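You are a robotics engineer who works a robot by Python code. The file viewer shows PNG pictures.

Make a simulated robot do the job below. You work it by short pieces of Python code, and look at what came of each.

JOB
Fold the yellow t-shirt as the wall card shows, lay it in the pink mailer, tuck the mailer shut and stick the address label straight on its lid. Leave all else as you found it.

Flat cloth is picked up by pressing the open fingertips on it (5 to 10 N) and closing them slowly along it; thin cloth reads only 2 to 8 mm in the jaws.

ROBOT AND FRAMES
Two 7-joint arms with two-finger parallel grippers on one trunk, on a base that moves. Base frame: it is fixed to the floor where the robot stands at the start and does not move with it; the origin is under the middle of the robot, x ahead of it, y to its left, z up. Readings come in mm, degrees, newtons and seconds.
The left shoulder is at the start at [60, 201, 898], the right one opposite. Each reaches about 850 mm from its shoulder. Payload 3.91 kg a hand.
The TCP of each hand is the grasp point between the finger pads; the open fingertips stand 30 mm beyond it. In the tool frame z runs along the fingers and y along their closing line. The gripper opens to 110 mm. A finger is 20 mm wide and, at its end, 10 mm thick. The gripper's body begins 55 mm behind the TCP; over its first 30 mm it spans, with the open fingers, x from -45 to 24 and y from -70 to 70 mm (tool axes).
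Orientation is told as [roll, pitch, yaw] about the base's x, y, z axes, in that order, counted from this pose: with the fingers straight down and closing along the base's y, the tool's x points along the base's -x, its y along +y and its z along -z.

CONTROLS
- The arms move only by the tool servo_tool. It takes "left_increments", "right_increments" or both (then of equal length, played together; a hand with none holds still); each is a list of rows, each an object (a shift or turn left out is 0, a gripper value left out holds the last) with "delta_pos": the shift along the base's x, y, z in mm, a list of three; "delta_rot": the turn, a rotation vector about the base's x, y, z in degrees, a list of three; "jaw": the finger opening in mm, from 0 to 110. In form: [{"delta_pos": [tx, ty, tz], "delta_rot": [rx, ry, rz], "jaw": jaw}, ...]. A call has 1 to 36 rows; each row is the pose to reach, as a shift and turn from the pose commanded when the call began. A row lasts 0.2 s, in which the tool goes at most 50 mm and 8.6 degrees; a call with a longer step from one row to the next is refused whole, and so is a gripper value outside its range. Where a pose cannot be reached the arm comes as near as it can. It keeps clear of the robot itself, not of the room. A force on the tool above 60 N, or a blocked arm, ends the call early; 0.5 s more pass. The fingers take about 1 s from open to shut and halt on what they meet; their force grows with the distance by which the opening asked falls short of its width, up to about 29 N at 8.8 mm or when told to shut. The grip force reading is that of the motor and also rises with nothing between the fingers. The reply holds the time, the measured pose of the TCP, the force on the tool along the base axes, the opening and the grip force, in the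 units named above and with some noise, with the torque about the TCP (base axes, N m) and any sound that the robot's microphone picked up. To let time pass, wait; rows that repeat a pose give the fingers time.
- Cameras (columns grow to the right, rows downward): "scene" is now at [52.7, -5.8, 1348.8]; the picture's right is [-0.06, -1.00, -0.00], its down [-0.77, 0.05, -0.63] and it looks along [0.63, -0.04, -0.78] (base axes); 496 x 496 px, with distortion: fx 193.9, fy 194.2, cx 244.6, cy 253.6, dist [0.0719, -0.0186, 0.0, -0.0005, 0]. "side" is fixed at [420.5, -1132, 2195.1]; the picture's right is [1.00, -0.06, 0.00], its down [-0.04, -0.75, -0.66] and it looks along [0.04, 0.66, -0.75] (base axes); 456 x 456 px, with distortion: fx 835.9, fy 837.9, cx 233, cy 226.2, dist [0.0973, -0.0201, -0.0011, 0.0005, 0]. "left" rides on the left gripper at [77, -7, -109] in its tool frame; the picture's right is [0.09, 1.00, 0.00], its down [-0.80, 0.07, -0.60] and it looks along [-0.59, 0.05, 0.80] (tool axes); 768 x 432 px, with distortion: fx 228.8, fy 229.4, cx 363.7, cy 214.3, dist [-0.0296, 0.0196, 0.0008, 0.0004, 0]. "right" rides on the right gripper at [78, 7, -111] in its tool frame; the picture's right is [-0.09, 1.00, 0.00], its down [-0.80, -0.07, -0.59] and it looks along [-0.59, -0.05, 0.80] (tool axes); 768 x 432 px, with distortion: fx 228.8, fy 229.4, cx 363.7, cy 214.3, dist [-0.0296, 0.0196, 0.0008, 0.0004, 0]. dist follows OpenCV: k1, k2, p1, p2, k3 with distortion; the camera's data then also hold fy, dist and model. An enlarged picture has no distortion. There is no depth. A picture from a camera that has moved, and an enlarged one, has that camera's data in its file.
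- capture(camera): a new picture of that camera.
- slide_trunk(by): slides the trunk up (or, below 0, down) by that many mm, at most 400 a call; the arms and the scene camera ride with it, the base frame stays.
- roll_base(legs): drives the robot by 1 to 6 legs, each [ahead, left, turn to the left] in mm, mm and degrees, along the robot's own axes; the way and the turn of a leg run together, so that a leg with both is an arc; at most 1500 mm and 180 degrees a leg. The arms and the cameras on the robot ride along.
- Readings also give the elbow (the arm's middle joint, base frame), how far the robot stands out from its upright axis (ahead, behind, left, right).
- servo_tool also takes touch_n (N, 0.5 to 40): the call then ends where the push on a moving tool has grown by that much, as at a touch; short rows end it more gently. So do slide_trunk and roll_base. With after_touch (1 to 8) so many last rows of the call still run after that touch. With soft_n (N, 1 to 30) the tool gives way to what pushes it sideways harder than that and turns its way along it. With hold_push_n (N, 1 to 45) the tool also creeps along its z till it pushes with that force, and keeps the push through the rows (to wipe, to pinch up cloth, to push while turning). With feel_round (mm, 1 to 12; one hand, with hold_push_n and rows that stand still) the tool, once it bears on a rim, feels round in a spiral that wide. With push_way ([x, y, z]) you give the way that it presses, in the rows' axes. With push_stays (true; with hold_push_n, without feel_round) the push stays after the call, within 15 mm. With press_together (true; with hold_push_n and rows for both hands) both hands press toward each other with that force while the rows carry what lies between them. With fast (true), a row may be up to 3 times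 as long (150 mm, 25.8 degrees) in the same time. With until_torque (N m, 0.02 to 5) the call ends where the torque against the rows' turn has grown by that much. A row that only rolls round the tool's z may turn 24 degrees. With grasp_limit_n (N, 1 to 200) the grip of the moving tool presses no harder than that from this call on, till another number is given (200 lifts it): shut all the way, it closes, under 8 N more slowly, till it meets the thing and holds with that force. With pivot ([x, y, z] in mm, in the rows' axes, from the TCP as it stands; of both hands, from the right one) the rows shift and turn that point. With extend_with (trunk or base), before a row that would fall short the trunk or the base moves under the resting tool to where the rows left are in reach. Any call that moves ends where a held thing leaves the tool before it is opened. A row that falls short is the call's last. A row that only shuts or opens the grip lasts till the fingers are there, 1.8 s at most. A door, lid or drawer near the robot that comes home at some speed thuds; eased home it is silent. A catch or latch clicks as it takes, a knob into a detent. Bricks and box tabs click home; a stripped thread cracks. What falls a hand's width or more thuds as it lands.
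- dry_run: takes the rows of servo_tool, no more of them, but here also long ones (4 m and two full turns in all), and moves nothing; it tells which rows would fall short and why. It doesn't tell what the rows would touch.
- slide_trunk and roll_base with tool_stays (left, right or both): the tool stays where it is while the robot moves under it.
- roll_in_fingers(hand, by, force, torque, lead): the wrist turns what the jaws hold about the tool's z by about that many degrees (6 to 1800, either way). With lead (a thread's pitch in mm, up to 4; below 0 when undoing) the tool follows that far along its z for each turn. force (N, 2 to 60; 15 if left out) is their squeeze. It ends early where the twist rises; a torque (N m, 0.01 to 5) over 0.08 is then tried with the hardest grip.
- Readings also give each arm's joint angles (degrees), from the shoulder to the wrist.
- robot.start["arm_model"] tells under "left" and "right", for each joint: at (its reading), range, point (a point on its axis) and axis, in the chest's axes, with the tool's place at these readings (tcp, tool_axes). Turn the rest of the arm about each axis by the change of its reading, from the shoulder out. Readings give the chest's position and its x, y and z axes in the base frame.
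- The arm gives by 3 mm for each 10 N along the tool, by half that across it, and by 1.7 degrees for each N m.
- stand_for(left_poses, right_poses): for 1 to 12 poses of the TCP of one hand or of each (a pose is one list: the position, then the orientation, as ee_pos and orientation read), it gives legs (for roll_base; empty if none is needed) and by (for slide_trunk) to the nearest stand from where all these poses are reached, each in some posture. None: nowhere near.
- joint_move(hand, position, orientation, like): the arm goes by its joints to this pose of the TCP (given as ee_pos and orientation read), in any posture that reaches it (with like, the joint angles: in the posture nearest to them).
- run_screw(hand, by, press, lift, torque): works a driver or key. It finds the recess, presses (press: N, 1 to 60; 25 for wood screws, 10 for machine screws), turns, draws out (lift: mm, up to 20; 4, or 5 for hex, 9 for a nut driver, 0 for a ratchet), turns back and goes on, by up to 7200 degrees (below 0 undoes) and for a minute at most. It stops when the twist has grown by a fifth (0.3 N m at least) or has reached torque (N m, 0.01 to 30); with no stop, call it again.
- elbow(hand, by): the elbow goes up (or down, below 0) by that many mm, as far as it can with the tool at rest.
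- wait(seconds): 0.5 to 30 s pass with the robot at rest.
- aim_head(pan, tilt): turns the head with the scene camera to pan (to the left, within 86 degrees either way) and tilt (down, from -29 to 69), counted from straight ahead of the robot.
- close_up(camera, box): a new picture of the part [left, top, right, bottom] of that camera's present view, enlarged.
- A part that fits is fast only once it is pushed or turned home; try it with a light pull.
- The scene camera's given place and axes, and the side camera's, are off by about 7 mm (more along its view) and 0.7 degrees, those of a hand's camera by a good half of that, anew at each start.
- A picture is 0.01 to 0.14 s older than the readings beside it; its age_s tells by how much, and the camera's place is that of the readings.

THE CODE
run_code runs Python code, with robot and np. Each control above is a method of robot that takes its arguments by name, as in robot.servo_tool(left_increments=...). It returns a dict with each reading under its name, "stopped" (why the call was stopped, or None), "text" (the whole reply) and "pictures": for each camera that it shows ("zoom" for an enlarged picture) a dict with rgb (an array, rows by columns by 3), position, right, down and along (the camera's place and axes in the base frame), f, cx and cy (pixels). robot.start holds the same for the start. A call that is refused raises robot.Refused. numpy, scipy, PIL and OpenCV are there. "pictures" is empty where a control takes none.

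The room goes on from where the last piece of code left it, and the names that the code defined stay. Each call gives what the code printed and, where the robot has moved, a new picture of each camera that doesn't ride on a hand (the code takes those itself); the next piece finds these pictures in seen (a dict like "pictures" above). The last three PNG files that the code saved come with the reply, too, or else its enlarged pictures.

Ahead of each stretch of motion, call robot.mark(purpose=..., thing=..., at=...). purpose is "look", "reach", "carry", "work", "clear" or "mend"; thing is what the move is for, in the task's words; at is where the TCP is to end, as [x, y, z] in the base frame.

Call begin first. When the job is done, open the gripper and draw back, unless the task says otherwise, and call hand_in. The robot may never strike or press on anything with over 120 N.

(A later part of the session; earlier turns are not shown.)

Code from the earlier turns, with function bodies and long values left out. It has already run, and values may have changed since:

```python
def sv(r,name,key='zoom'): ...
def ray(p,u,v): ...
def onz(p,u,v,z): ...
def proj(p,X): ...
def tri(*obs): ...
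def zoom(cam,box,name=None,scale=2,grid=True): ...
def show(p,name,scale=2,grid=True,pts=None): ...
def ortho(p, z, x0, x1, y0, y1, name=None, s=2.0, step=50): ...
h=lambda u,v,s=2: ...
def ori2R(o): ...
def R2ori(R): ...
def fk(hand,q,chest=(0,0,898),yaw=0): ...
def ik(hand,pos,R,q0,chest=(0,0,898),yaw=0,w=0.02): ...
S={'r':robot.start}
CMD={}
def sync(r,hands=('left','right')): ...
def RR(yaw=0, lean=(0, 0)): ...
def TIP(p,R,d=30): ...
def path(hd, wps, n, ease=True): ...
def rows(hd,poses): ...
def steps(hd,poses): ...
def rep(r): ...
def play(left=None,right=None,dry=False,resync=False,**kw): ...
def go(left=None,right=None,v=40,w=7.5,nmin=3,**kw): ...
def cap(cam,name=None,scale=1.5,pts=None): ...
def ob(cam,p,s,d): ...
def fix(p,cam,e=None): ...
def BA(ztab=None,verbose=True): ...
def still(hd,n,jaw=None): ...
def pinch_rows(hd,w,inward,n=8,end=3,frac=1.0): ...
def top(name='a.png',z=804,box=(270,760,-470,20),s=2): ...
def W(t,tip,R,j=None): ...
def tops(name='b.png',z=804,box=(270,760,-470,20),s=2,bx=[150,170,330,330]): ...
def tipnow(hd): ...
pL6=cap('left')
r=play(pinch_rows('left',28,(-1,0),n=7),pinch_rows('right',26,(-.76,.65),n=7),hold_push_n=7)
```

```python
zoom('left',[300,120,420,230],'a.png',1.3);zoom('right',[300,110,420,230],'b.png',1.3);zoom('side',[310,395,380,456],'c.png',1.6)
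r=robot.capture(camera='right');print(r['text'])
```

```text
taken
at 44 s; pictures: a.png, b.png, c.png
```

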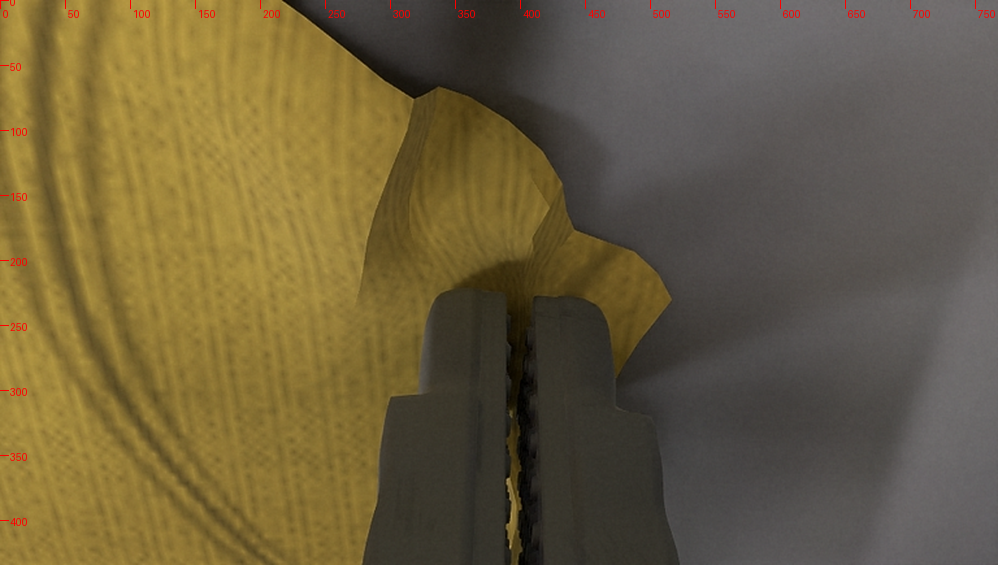

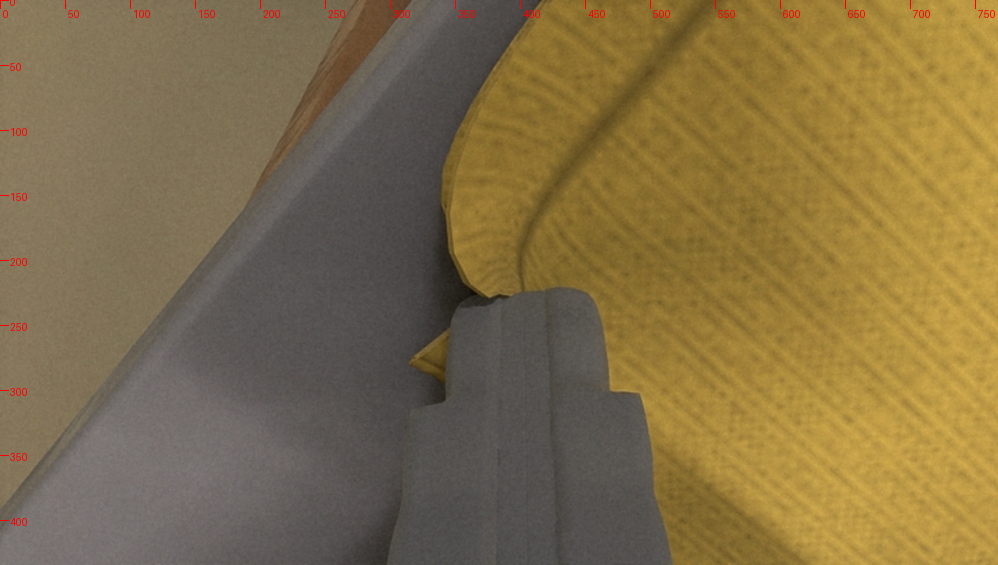

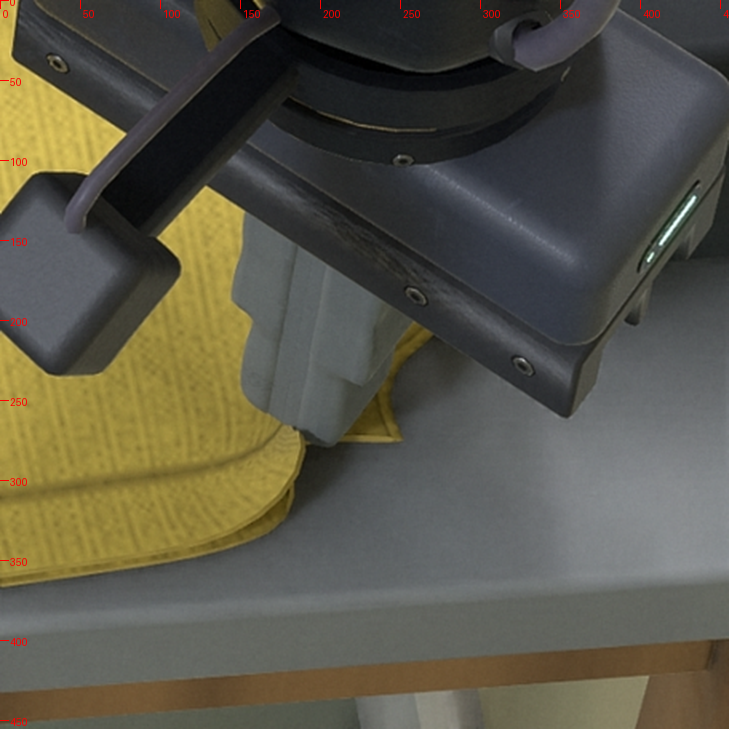

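```python
robot.mark(purpose='mend',thing='pinch the far hem corner of the yellow t-shirt again',at=[656,-406.5,840])
r=go([(1,[700,-172,844],None)],[(.35,[653,-404,841],None,4),(1,[656,-406.5,841],None,38)],nmin=6)
zoom('left',[270,100,450,240],'a.png',1.3);zoom('right',[270,100,450,240],'b.png',1.3);zoom('scene',[190,210,290,290],'c.png',2)
```

```text
!! off left 4.8
!! off right 3.4
t 45.0 stopped: None
  left ee_pos=[698.6, -171.1, 839.5] orientation=[-0.5, -0.1, -89.7] contact_force=[0.0, 0.3, 0.0] finger_gap=2.0 grasp_force=3.6 elbow=[395.0, -140.0, 1102.0]
  right ee_pos=[655.0, -405.8, 837.8] orientation=[0.2, 0.1, 48.8] contact_force=[0.1, 0.0, 0.3] finger_gap=37.8 grasp_force=0.0 elbow=[378.0, -527.0, 1152.0]
  | left joints allow a turn about the tool's z of: [90.0, -260.0]
  | right joints allow a turn about the tool's z of: [220.0, -150.0]
at 45 s; pictures: scene, side, a.png, b.png, c.png
```

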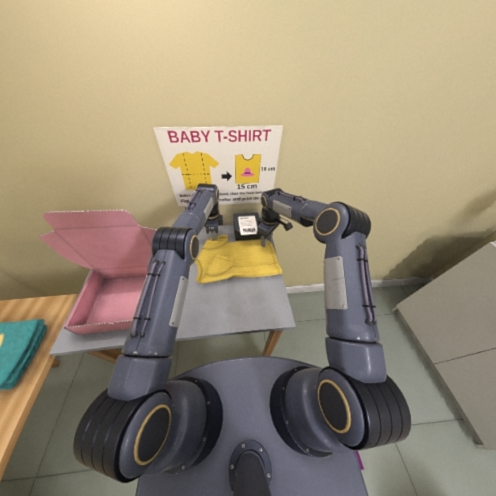

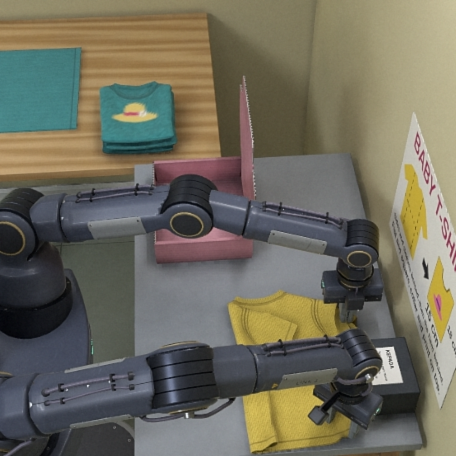

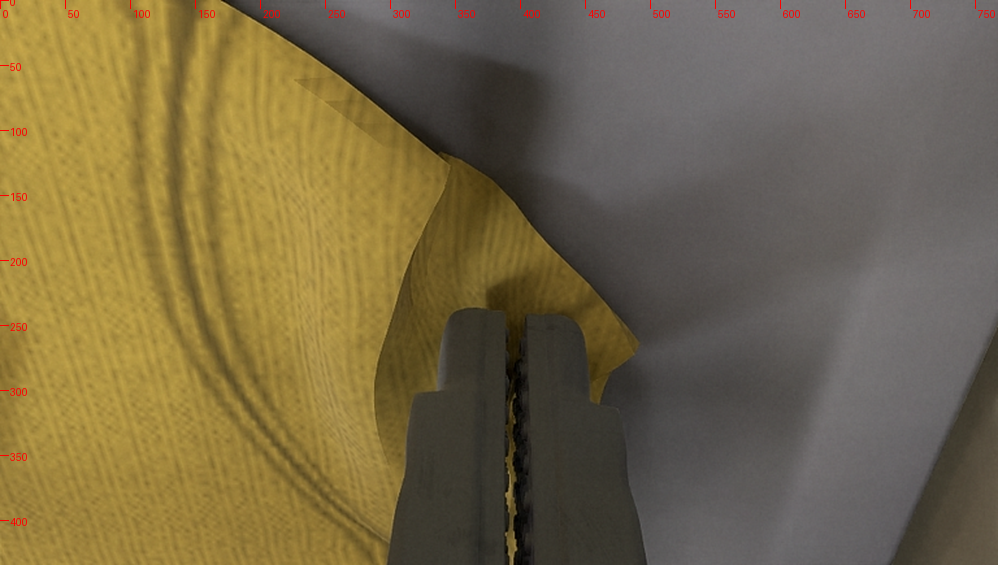

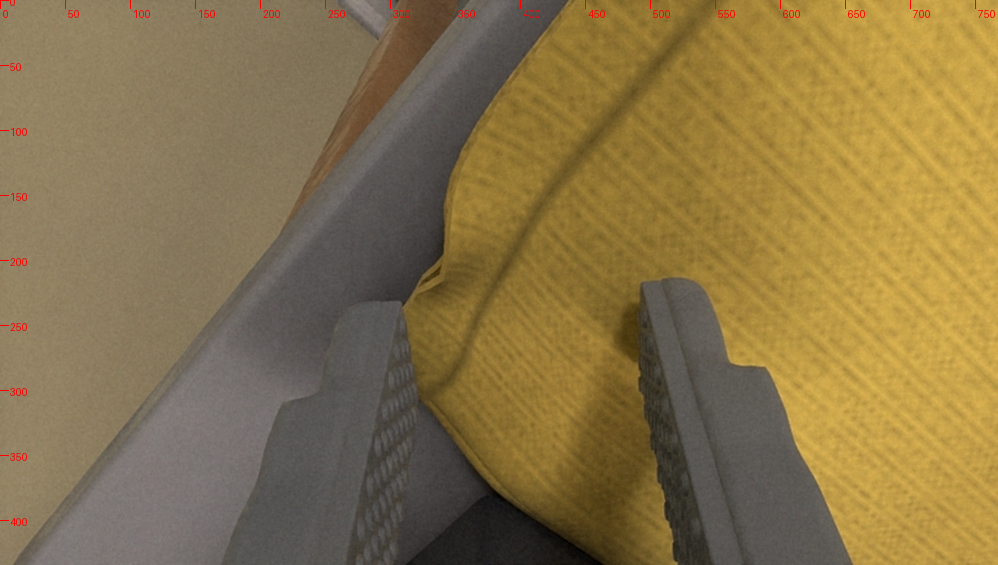

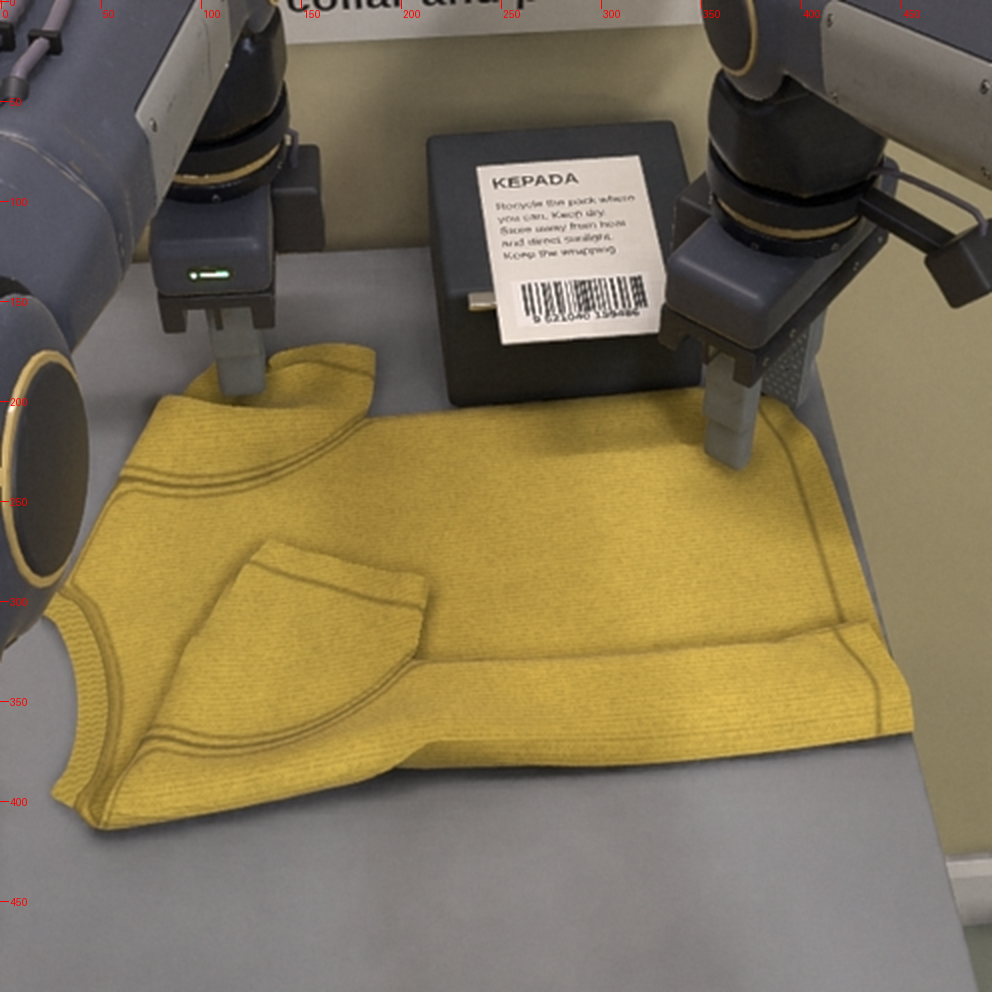

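```python
sync(S['r'])
robot.mark(purpose='mend',thing='pinch the far sleeve and hem corner of the yellow t-shirt again',at=[688,-172,832])
r=go([(.3,[698.6,-171.5,841],None,8),(1,[703,-172,838],None,40)],[(1,[652.5,-404,837],None,38)],nmin=5)
r=play(still('left',5),still('right',5),hold_push_n=6)
zoom('left',[270,100,450,240],'a.png',1.3);zoom('right',[270,100,450,240],'b.png',1.3)
```

```text
t 46.6 stopped: None
  left ee_pos=[703.2, -172.4, 838.5] orientation=[-0.4, 0.3, -89.7] contact_force=[0.3, 0.0, -0.2] finger_gap=40.6 grasp_force=0.0 elbow=[397.0, -142.0, 1090.0]
  right ee_pos=[652.0, -403.7, 836.2] orientation=[0.2, 0.2, 48.9] contact_force=[0.4, -0.3, 0.3] finger_gap=37.8 grasp_force=0.1 elbow=[378.0, -527.0, 1154.0]
  | left joints allow a turn about the tool's z of: [90.0, -260.0]
  | right joints allow a turn about the tool's z of: [220.0, -150.0]
t 47.7 stopped: None
  left ee_pos=[703.5, -172.4, 832.4] orientation=[-0.2, 0.2, -89.7] contact_force=[-1.1, 0.2, 5.7] finger_gap=40.2 grasp_force=0.0 elbow=[398.0, -141.0, 1086.0]
  right ee_pos=[652.3, -404.3, 832.3] orientation=[0.1, 0.1, 48.8] contact_force=[-0.5, 0.0, 6.0] finger_gap=37.8 grasp_force=0.0 elbow=[379.0, -526.0, 1151.0]
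  | left joints allow a turn about the tool's z of: [90.0, -260.0]
  | right joints allow a turn about the tool's z of: [220.0, -150.0]
at 48 s; pictures: scene, side, a.png, b.png
```

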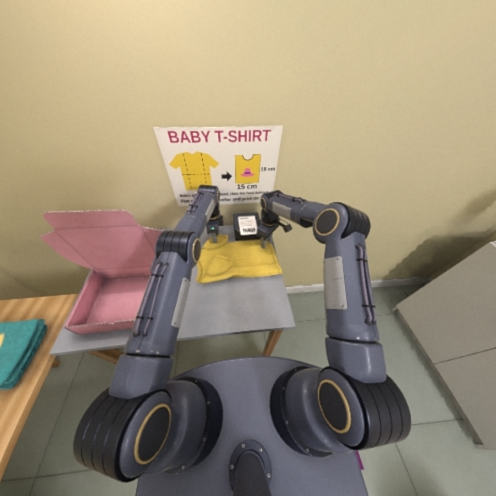

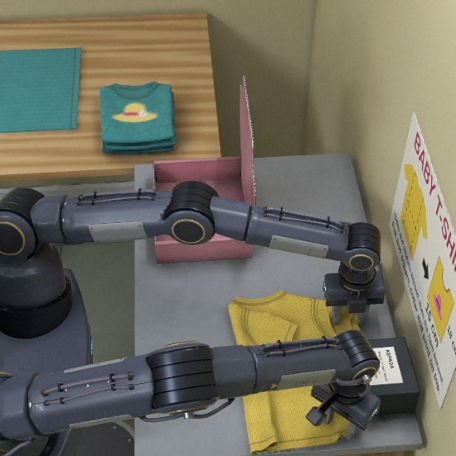

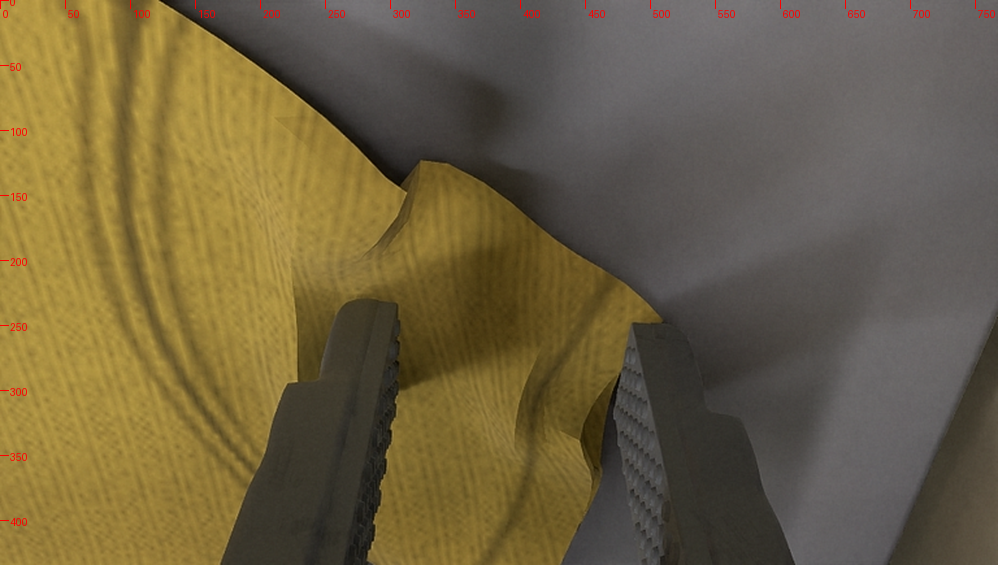

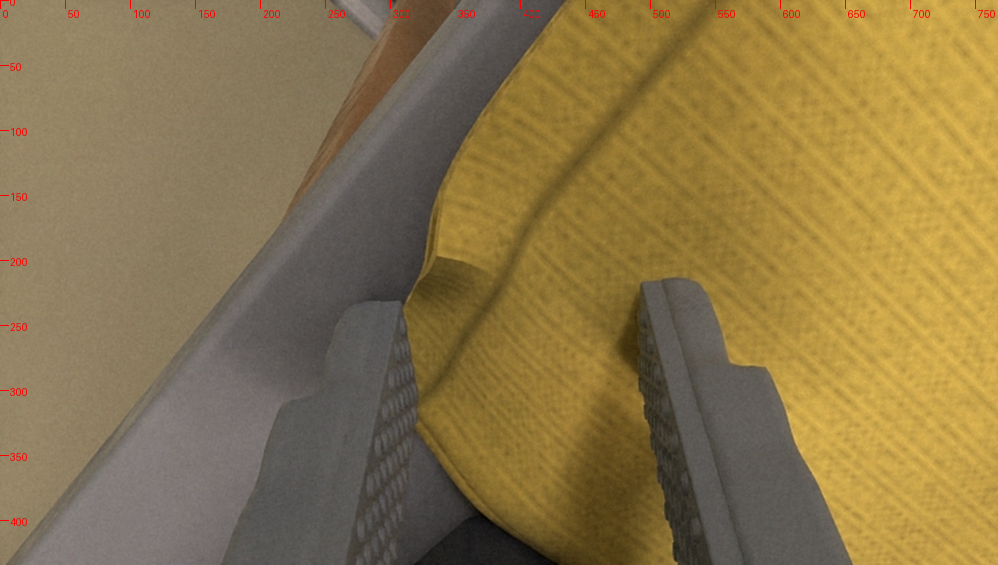

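```python
r=play(pinch_rows('left',40,(-1,0),n=11,end=5),pinch_rows('right',38,(-.76,.65),n=11,end=5),hold_push_n=6)
zoom('left',[270,100,450,240],'a.png',1.3);zoom('right',[270,100,450,240],'b.png',1.3);sc6=tops('c.png',z=805,bx=[170,195,310,305])
```

```text
t 55.9 stopped: None
  left ee_pos=[686.3, -172.1, 832.3] orientation=[0.1, -0.2, -89.5] contact_force=[0.2, 0.1, 6.5] finger_gap=3.5 grasp_force=29.3 elbow=[388.0, -139.0, 1123.0]
  right ee_pos=[640.5, -393.7, 832.3] orientation=[0.0, -0.1, 49.2] contact_force=[1.2, -0.9, 5.7] finger_gap=3.5 grasp_force=24.8 elbow=[374.0, -525.0, 1161.0]
  | left joints allow a turn about the tool's z of: [100.0, -260.0]
  | right joints allow a turn about the tool's z of: [230.0, -160.0]
at 56 s; pictures: scene, side, a.png, b.png, c.png
```

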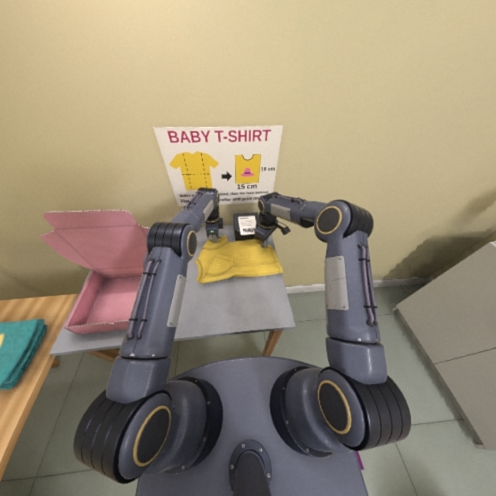

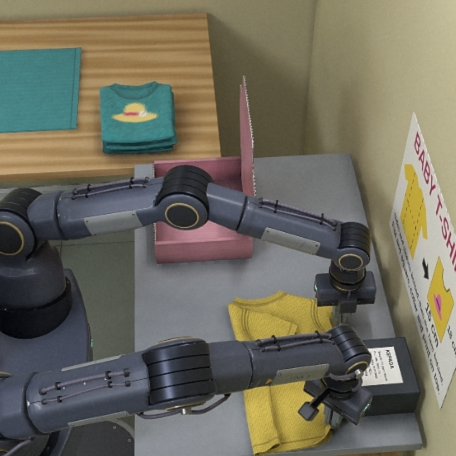

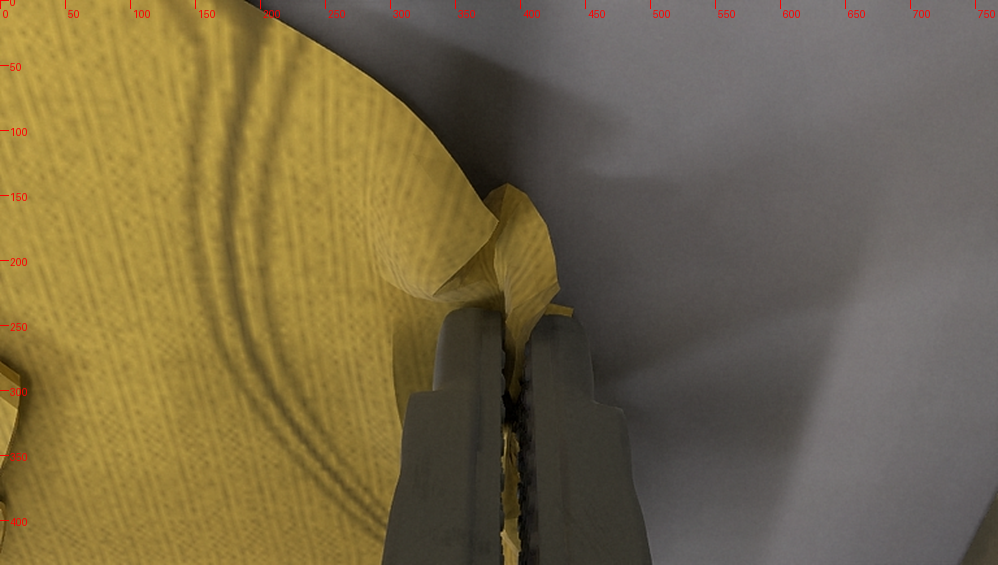

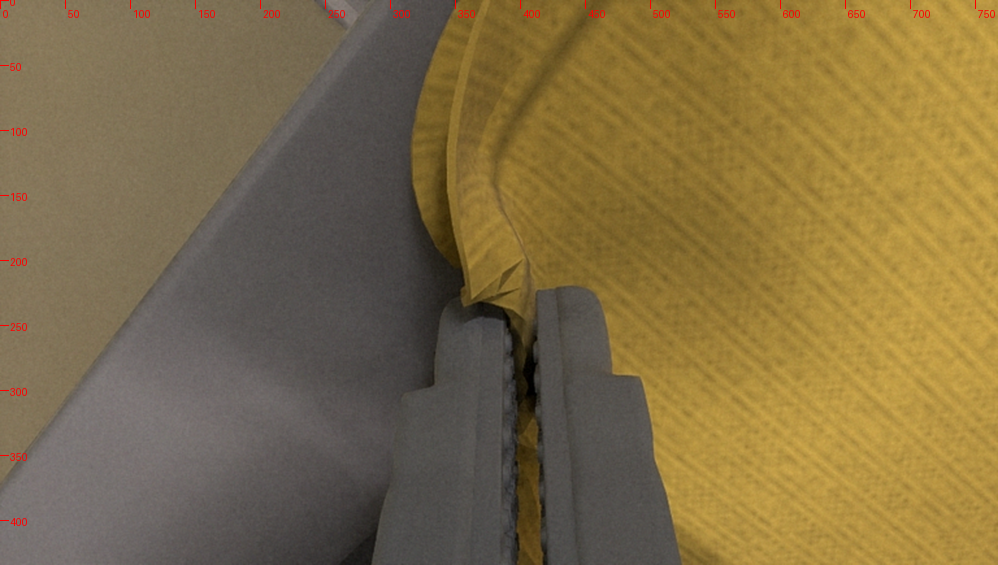

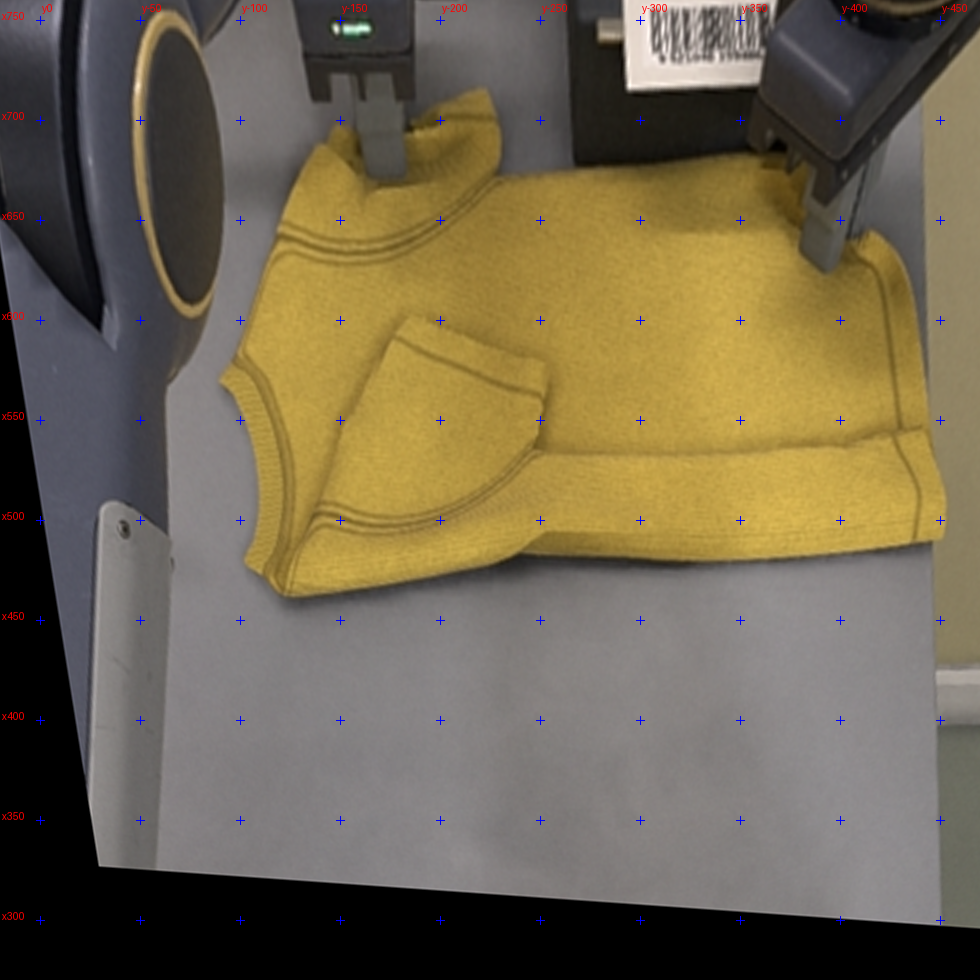

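```python
for hd in CMD: CMD[hd][0][2]-=3.0   # commanded pose lies under the measured one after a push
Lw=[W(.12,[684,-172,822],RR(-90,(-2,0)),0),W(.3,[662,-174,855],RR(-90,(-10,0))),W(.52,[612,-178,876],RR(-90,(-22,0))),W(.78,[560,-183,856],RR(-90,(-36,0))),W(1,[534,-185,823],RR(-90,(-45,0)))]
Rw=[W(.12,[640,-394,812],RR(54,(-1,-1)),0),W(.3,[636,-394,824],RR(72,(-6,-3))),W(.52,[626,-395,832],RR(94,(-14,-8))),W(.78,[616,-396,828],RR(121,(-21,-18))),W(1,[611,-396,819],RR(139,(-23,-25)))]
go(Lw,Rw,v=22,w=7,dry=True)
robot.mark(purpose='work',thing='fold the far side and sleeve of the yellow t-shirt behind',at=list(Lw[-1][1]))
r=go(Lw,Rw,v=22,w=7)
sd6=top('a.png',z=806);sc6=tops('b.png',z=806,bx=[170,195,310,305]);pR6=cap('right','c.png')
```

```text
rows 20
left max step 17.7 mm 3.3 deg
right max step 4.9 mm 6.8 deg
every row is in reach
t 61.0 stopped: None
  left ee_pos=[511.8, -184.7, 844.1] orientation=[44.8, 0.3, -90.0] contact_force=[-0.1, -0.4, 0.1] finger_gap=3.1 grasp_force=28.9 elbow=[215.0, -278.0, 1254.0]
  right ee_pos=[598.8, -407.9, 843.7] orientation=[-33.9, 1.1, 138.4] contact_force=[0.8, 1.2, 0.1] finger_gap=3.5 grasp_force=24.2 elbow=[306.0, -680.0, 1165.0]
  | left joints allow a turn about the tool's z of: [150.0, -360.0]
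  | right joints allow a turn about the tool's z of: [360.0, -80.0]
at 61 s; pictures: scene, side, a.png, b.png, c.png
```

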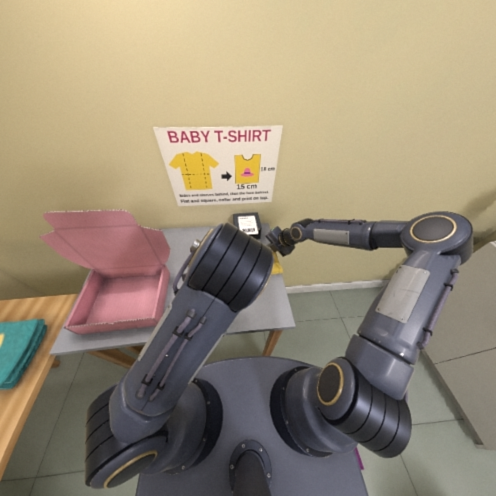

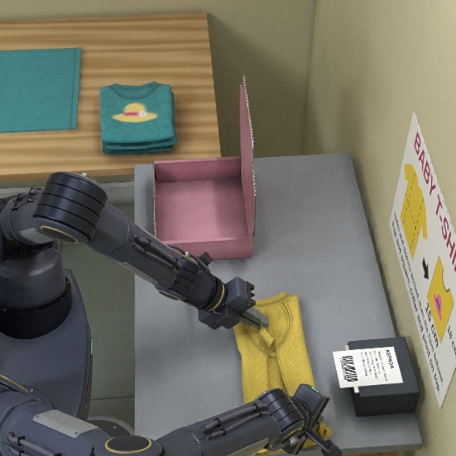

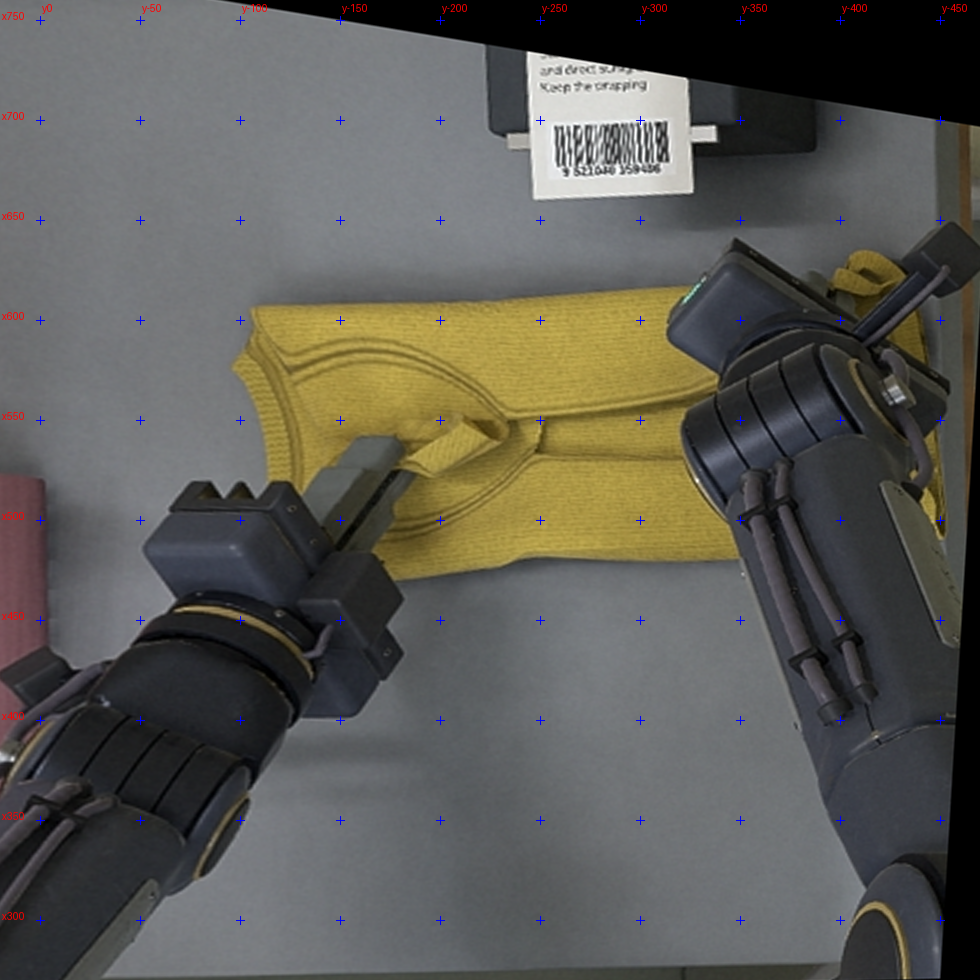

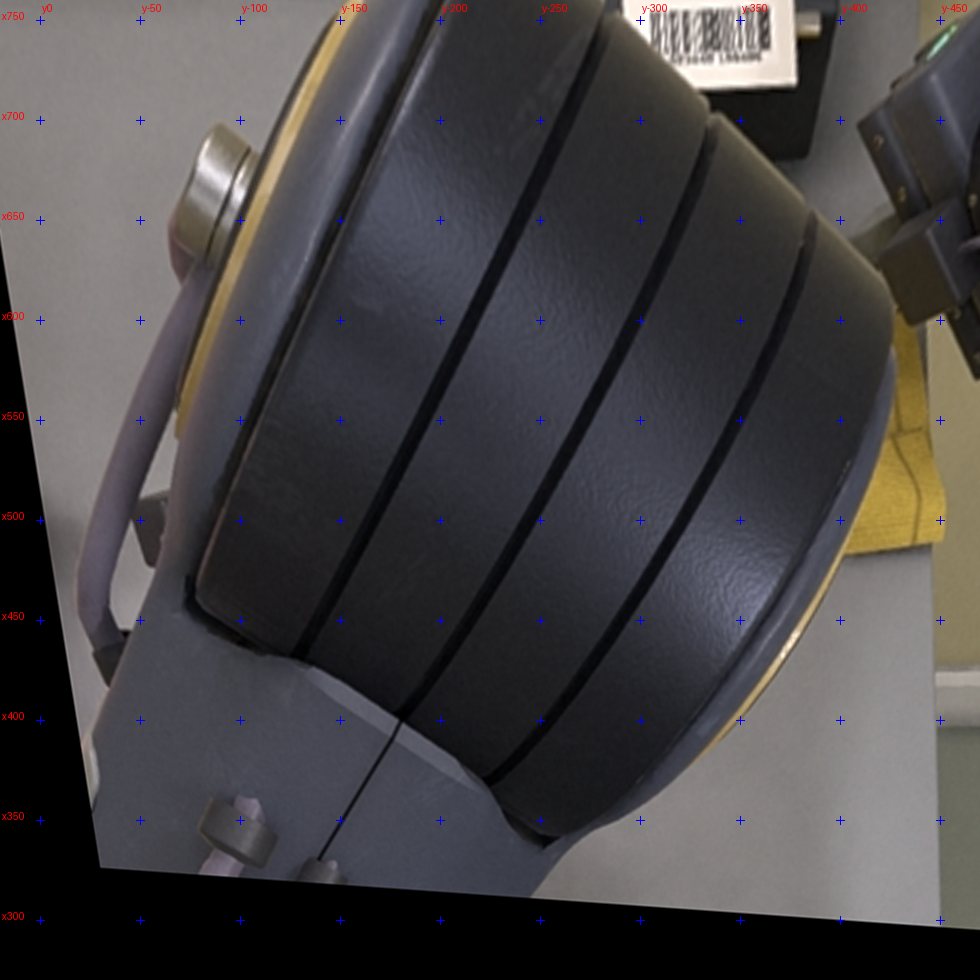

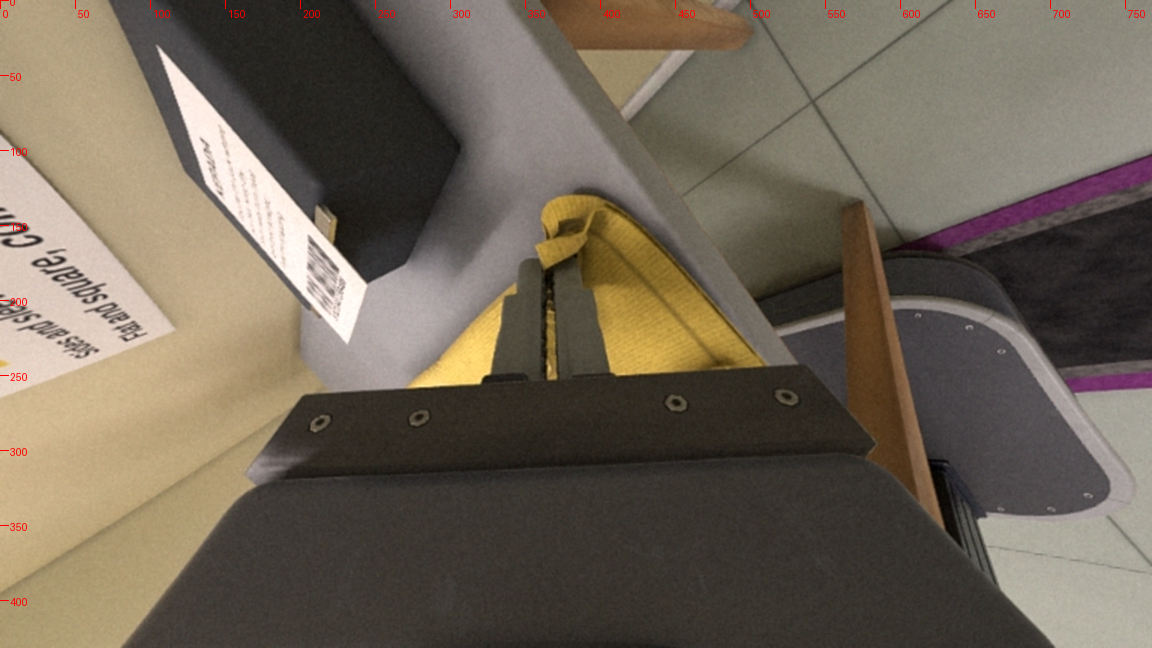

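```python
robot.mark(purpose='work',thing='ease the far fold of the yellow t-shirt out to width',at=[525,-185,841])
r=go([W(1,[547,-185,820],RR(-90,(-47,0)))],[W(1,[613,-396,818],RR(139,(-24,-26)))],nmin=4)
sd7=top('a.png',z=806)
robot.mark(purpose='clear',thing='far sleeve and hem corner of the yellow t-shirt',at=[520,-187,880])
Lw=[W(.25,[546,-185,822],RR(-90,(-46,0)),18),W(.4,[542,-185,822],RR(-90,(-44,0)),18),W(.72,[512,-188,824],RR(-90,(-32,0)),18),W(1,[515,-188,856],RR(-90,(-15,0)),18)]
Rw=[W(.25,[613,-396,820],RR(139,(-23,-25)),18),W(.4,[610,-399,820],RR(139,(-22,-24)),18),W(.72,[590,-421,822],RR(139,(-16,-17)),18),W(1,[590,-418,856],RR(139,(-8,-8)),18)]
r=go(Lw,Rw,nmin=13)
sd8=top('b.png',z=806);pR6=cap('right');pL6=cap('left','c.png')
```

```text
t 62.8 stopped: None
  left ee_pos=[524.0, -185.2, 840.3] orientation=[46.6, 0.3, -90.0] contact_force=[-0.2, -0.2, 0.1] finger_gap=3.1 grasp_force=28.7 elbow=[226.0, -282.0, 1245.0]
  right ee_pos=[600.6, -407.9, 842.4] orientation=[-34.9, 1.0, 138.5] contact_force=[0.7, 1.3, 0.1] finger_gap=3.5 grasp_force=25.1 elbow=[307.0, -683.0, 1161.0]
  | left joints allow a turn about the tool's z of: [140.0, -360.0]
  | right joints allow a turn about the tool's z of: [360.0, -80.0]
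t 65.9 stopped: None
  left ee_pos=[506.2, -188.1, 884.6] orientation=[14.9, 0.3, -90.3] contact_force=[-0.1, 0.2, -0.2] finger_gap=18.3 grasp_force=0.1 elbow=[244.0, -140.0, 1304.0]
  right ee_pos=[585.4, -421.8, 884.9] orientation=[-11.2, 1.0, 138.7] contact_force=[0.4, -0.1, 0.2] finger_gap=17.9 grasp_force=0.0 elbow=[315.0, -631.0, 1205.0]
  | left joints allow a turn about the tool's z of: [140.0, -300.0]
  | right joints allow a turn about the tool's z of: [340.0, -70.0]
at 66 s; pictures: scene, side, a.png, b.png, c.png
```

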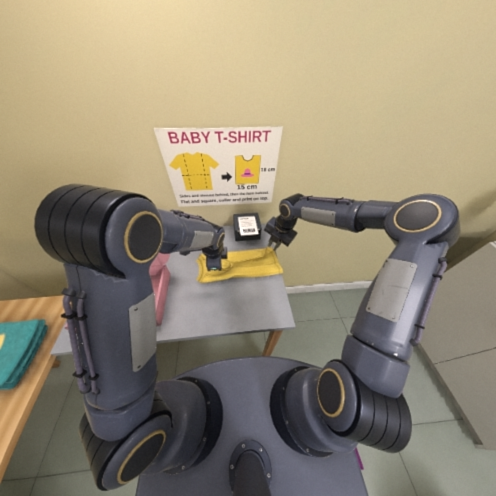

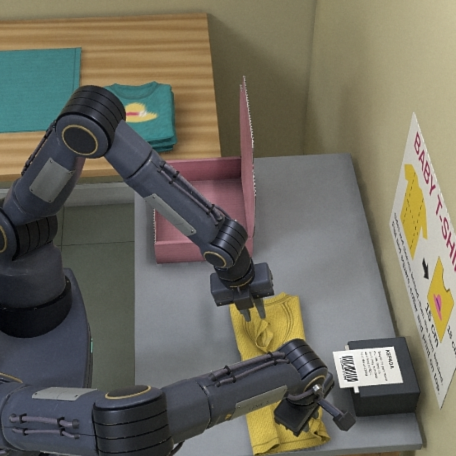

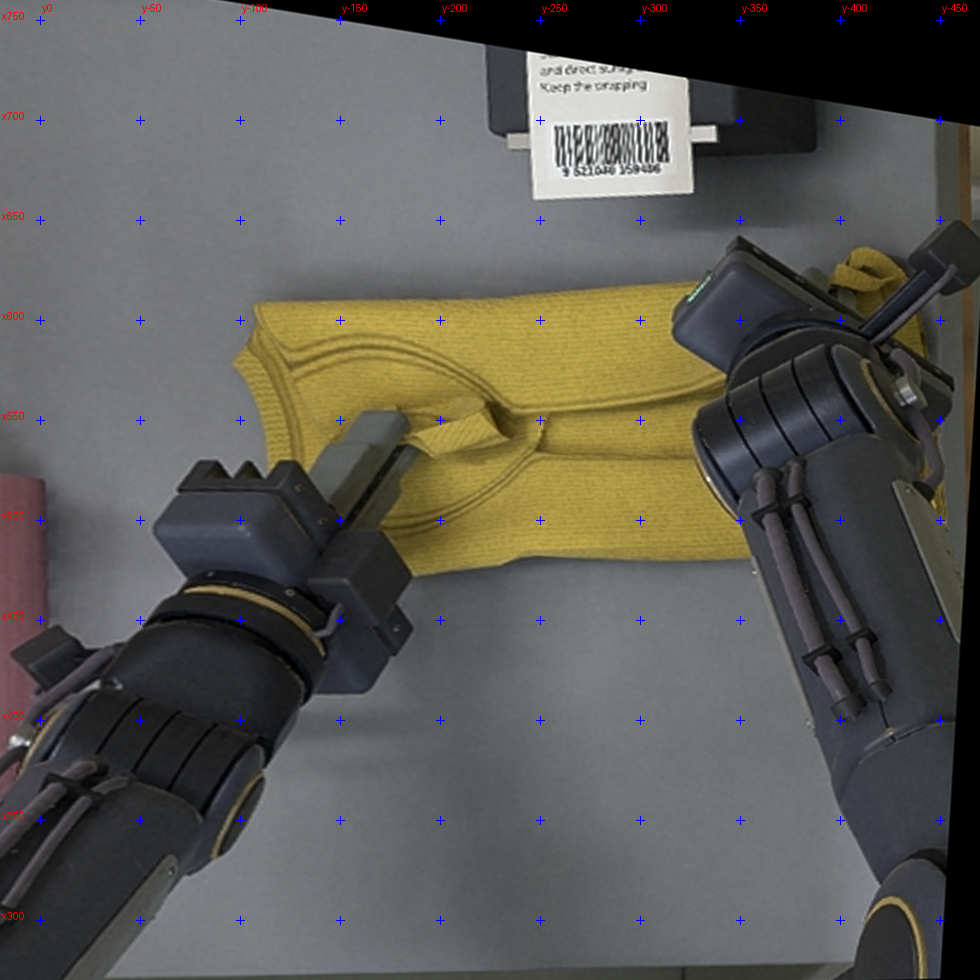

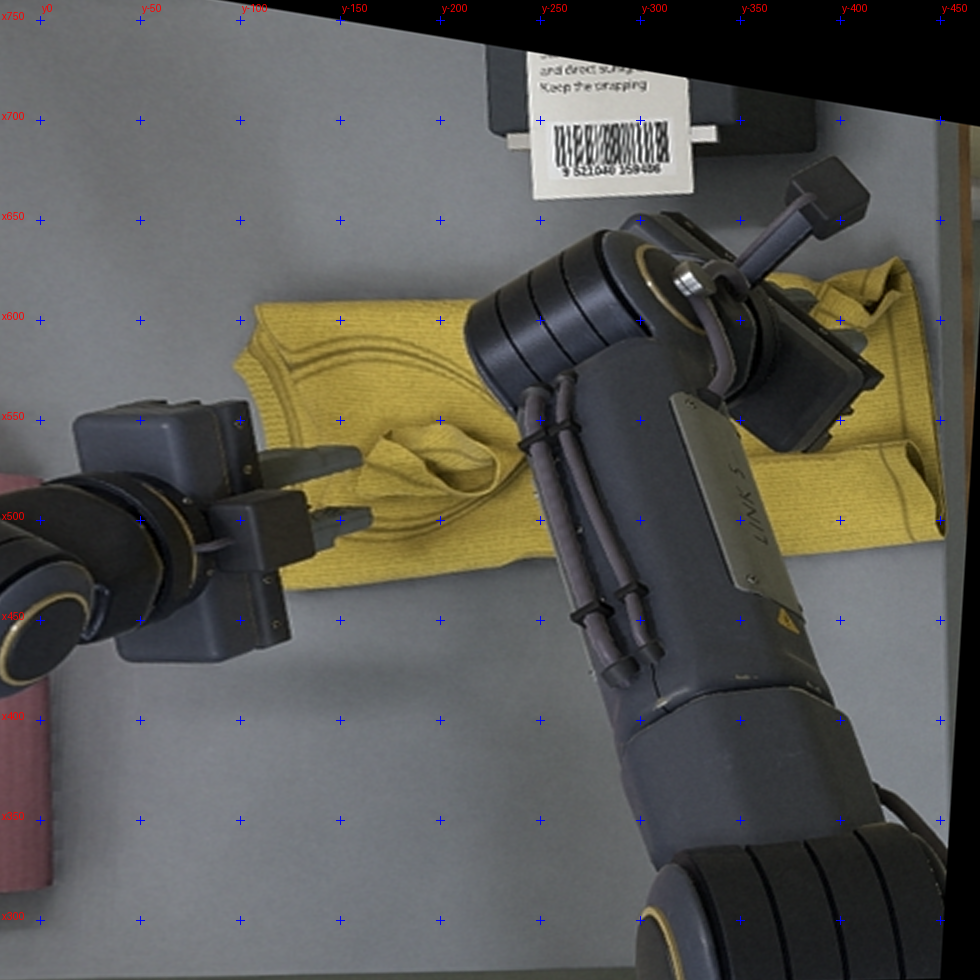

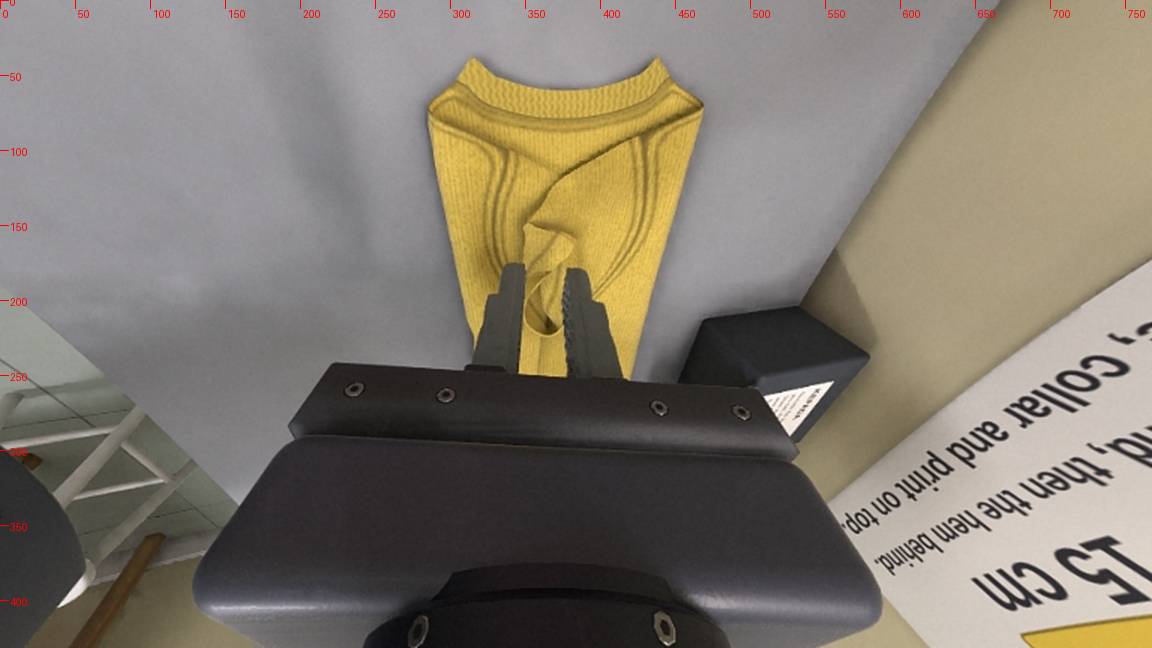

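```python
za=zoom('scene',[195,235,295,295],'a.png');zb=zoom('right',[280,70,480,230],'b.png',1.5);zc=zoom('side',[285,395,345,455],'c.png')
```

```text
at 66 s; pictures: a.png, b.png, c.png
```

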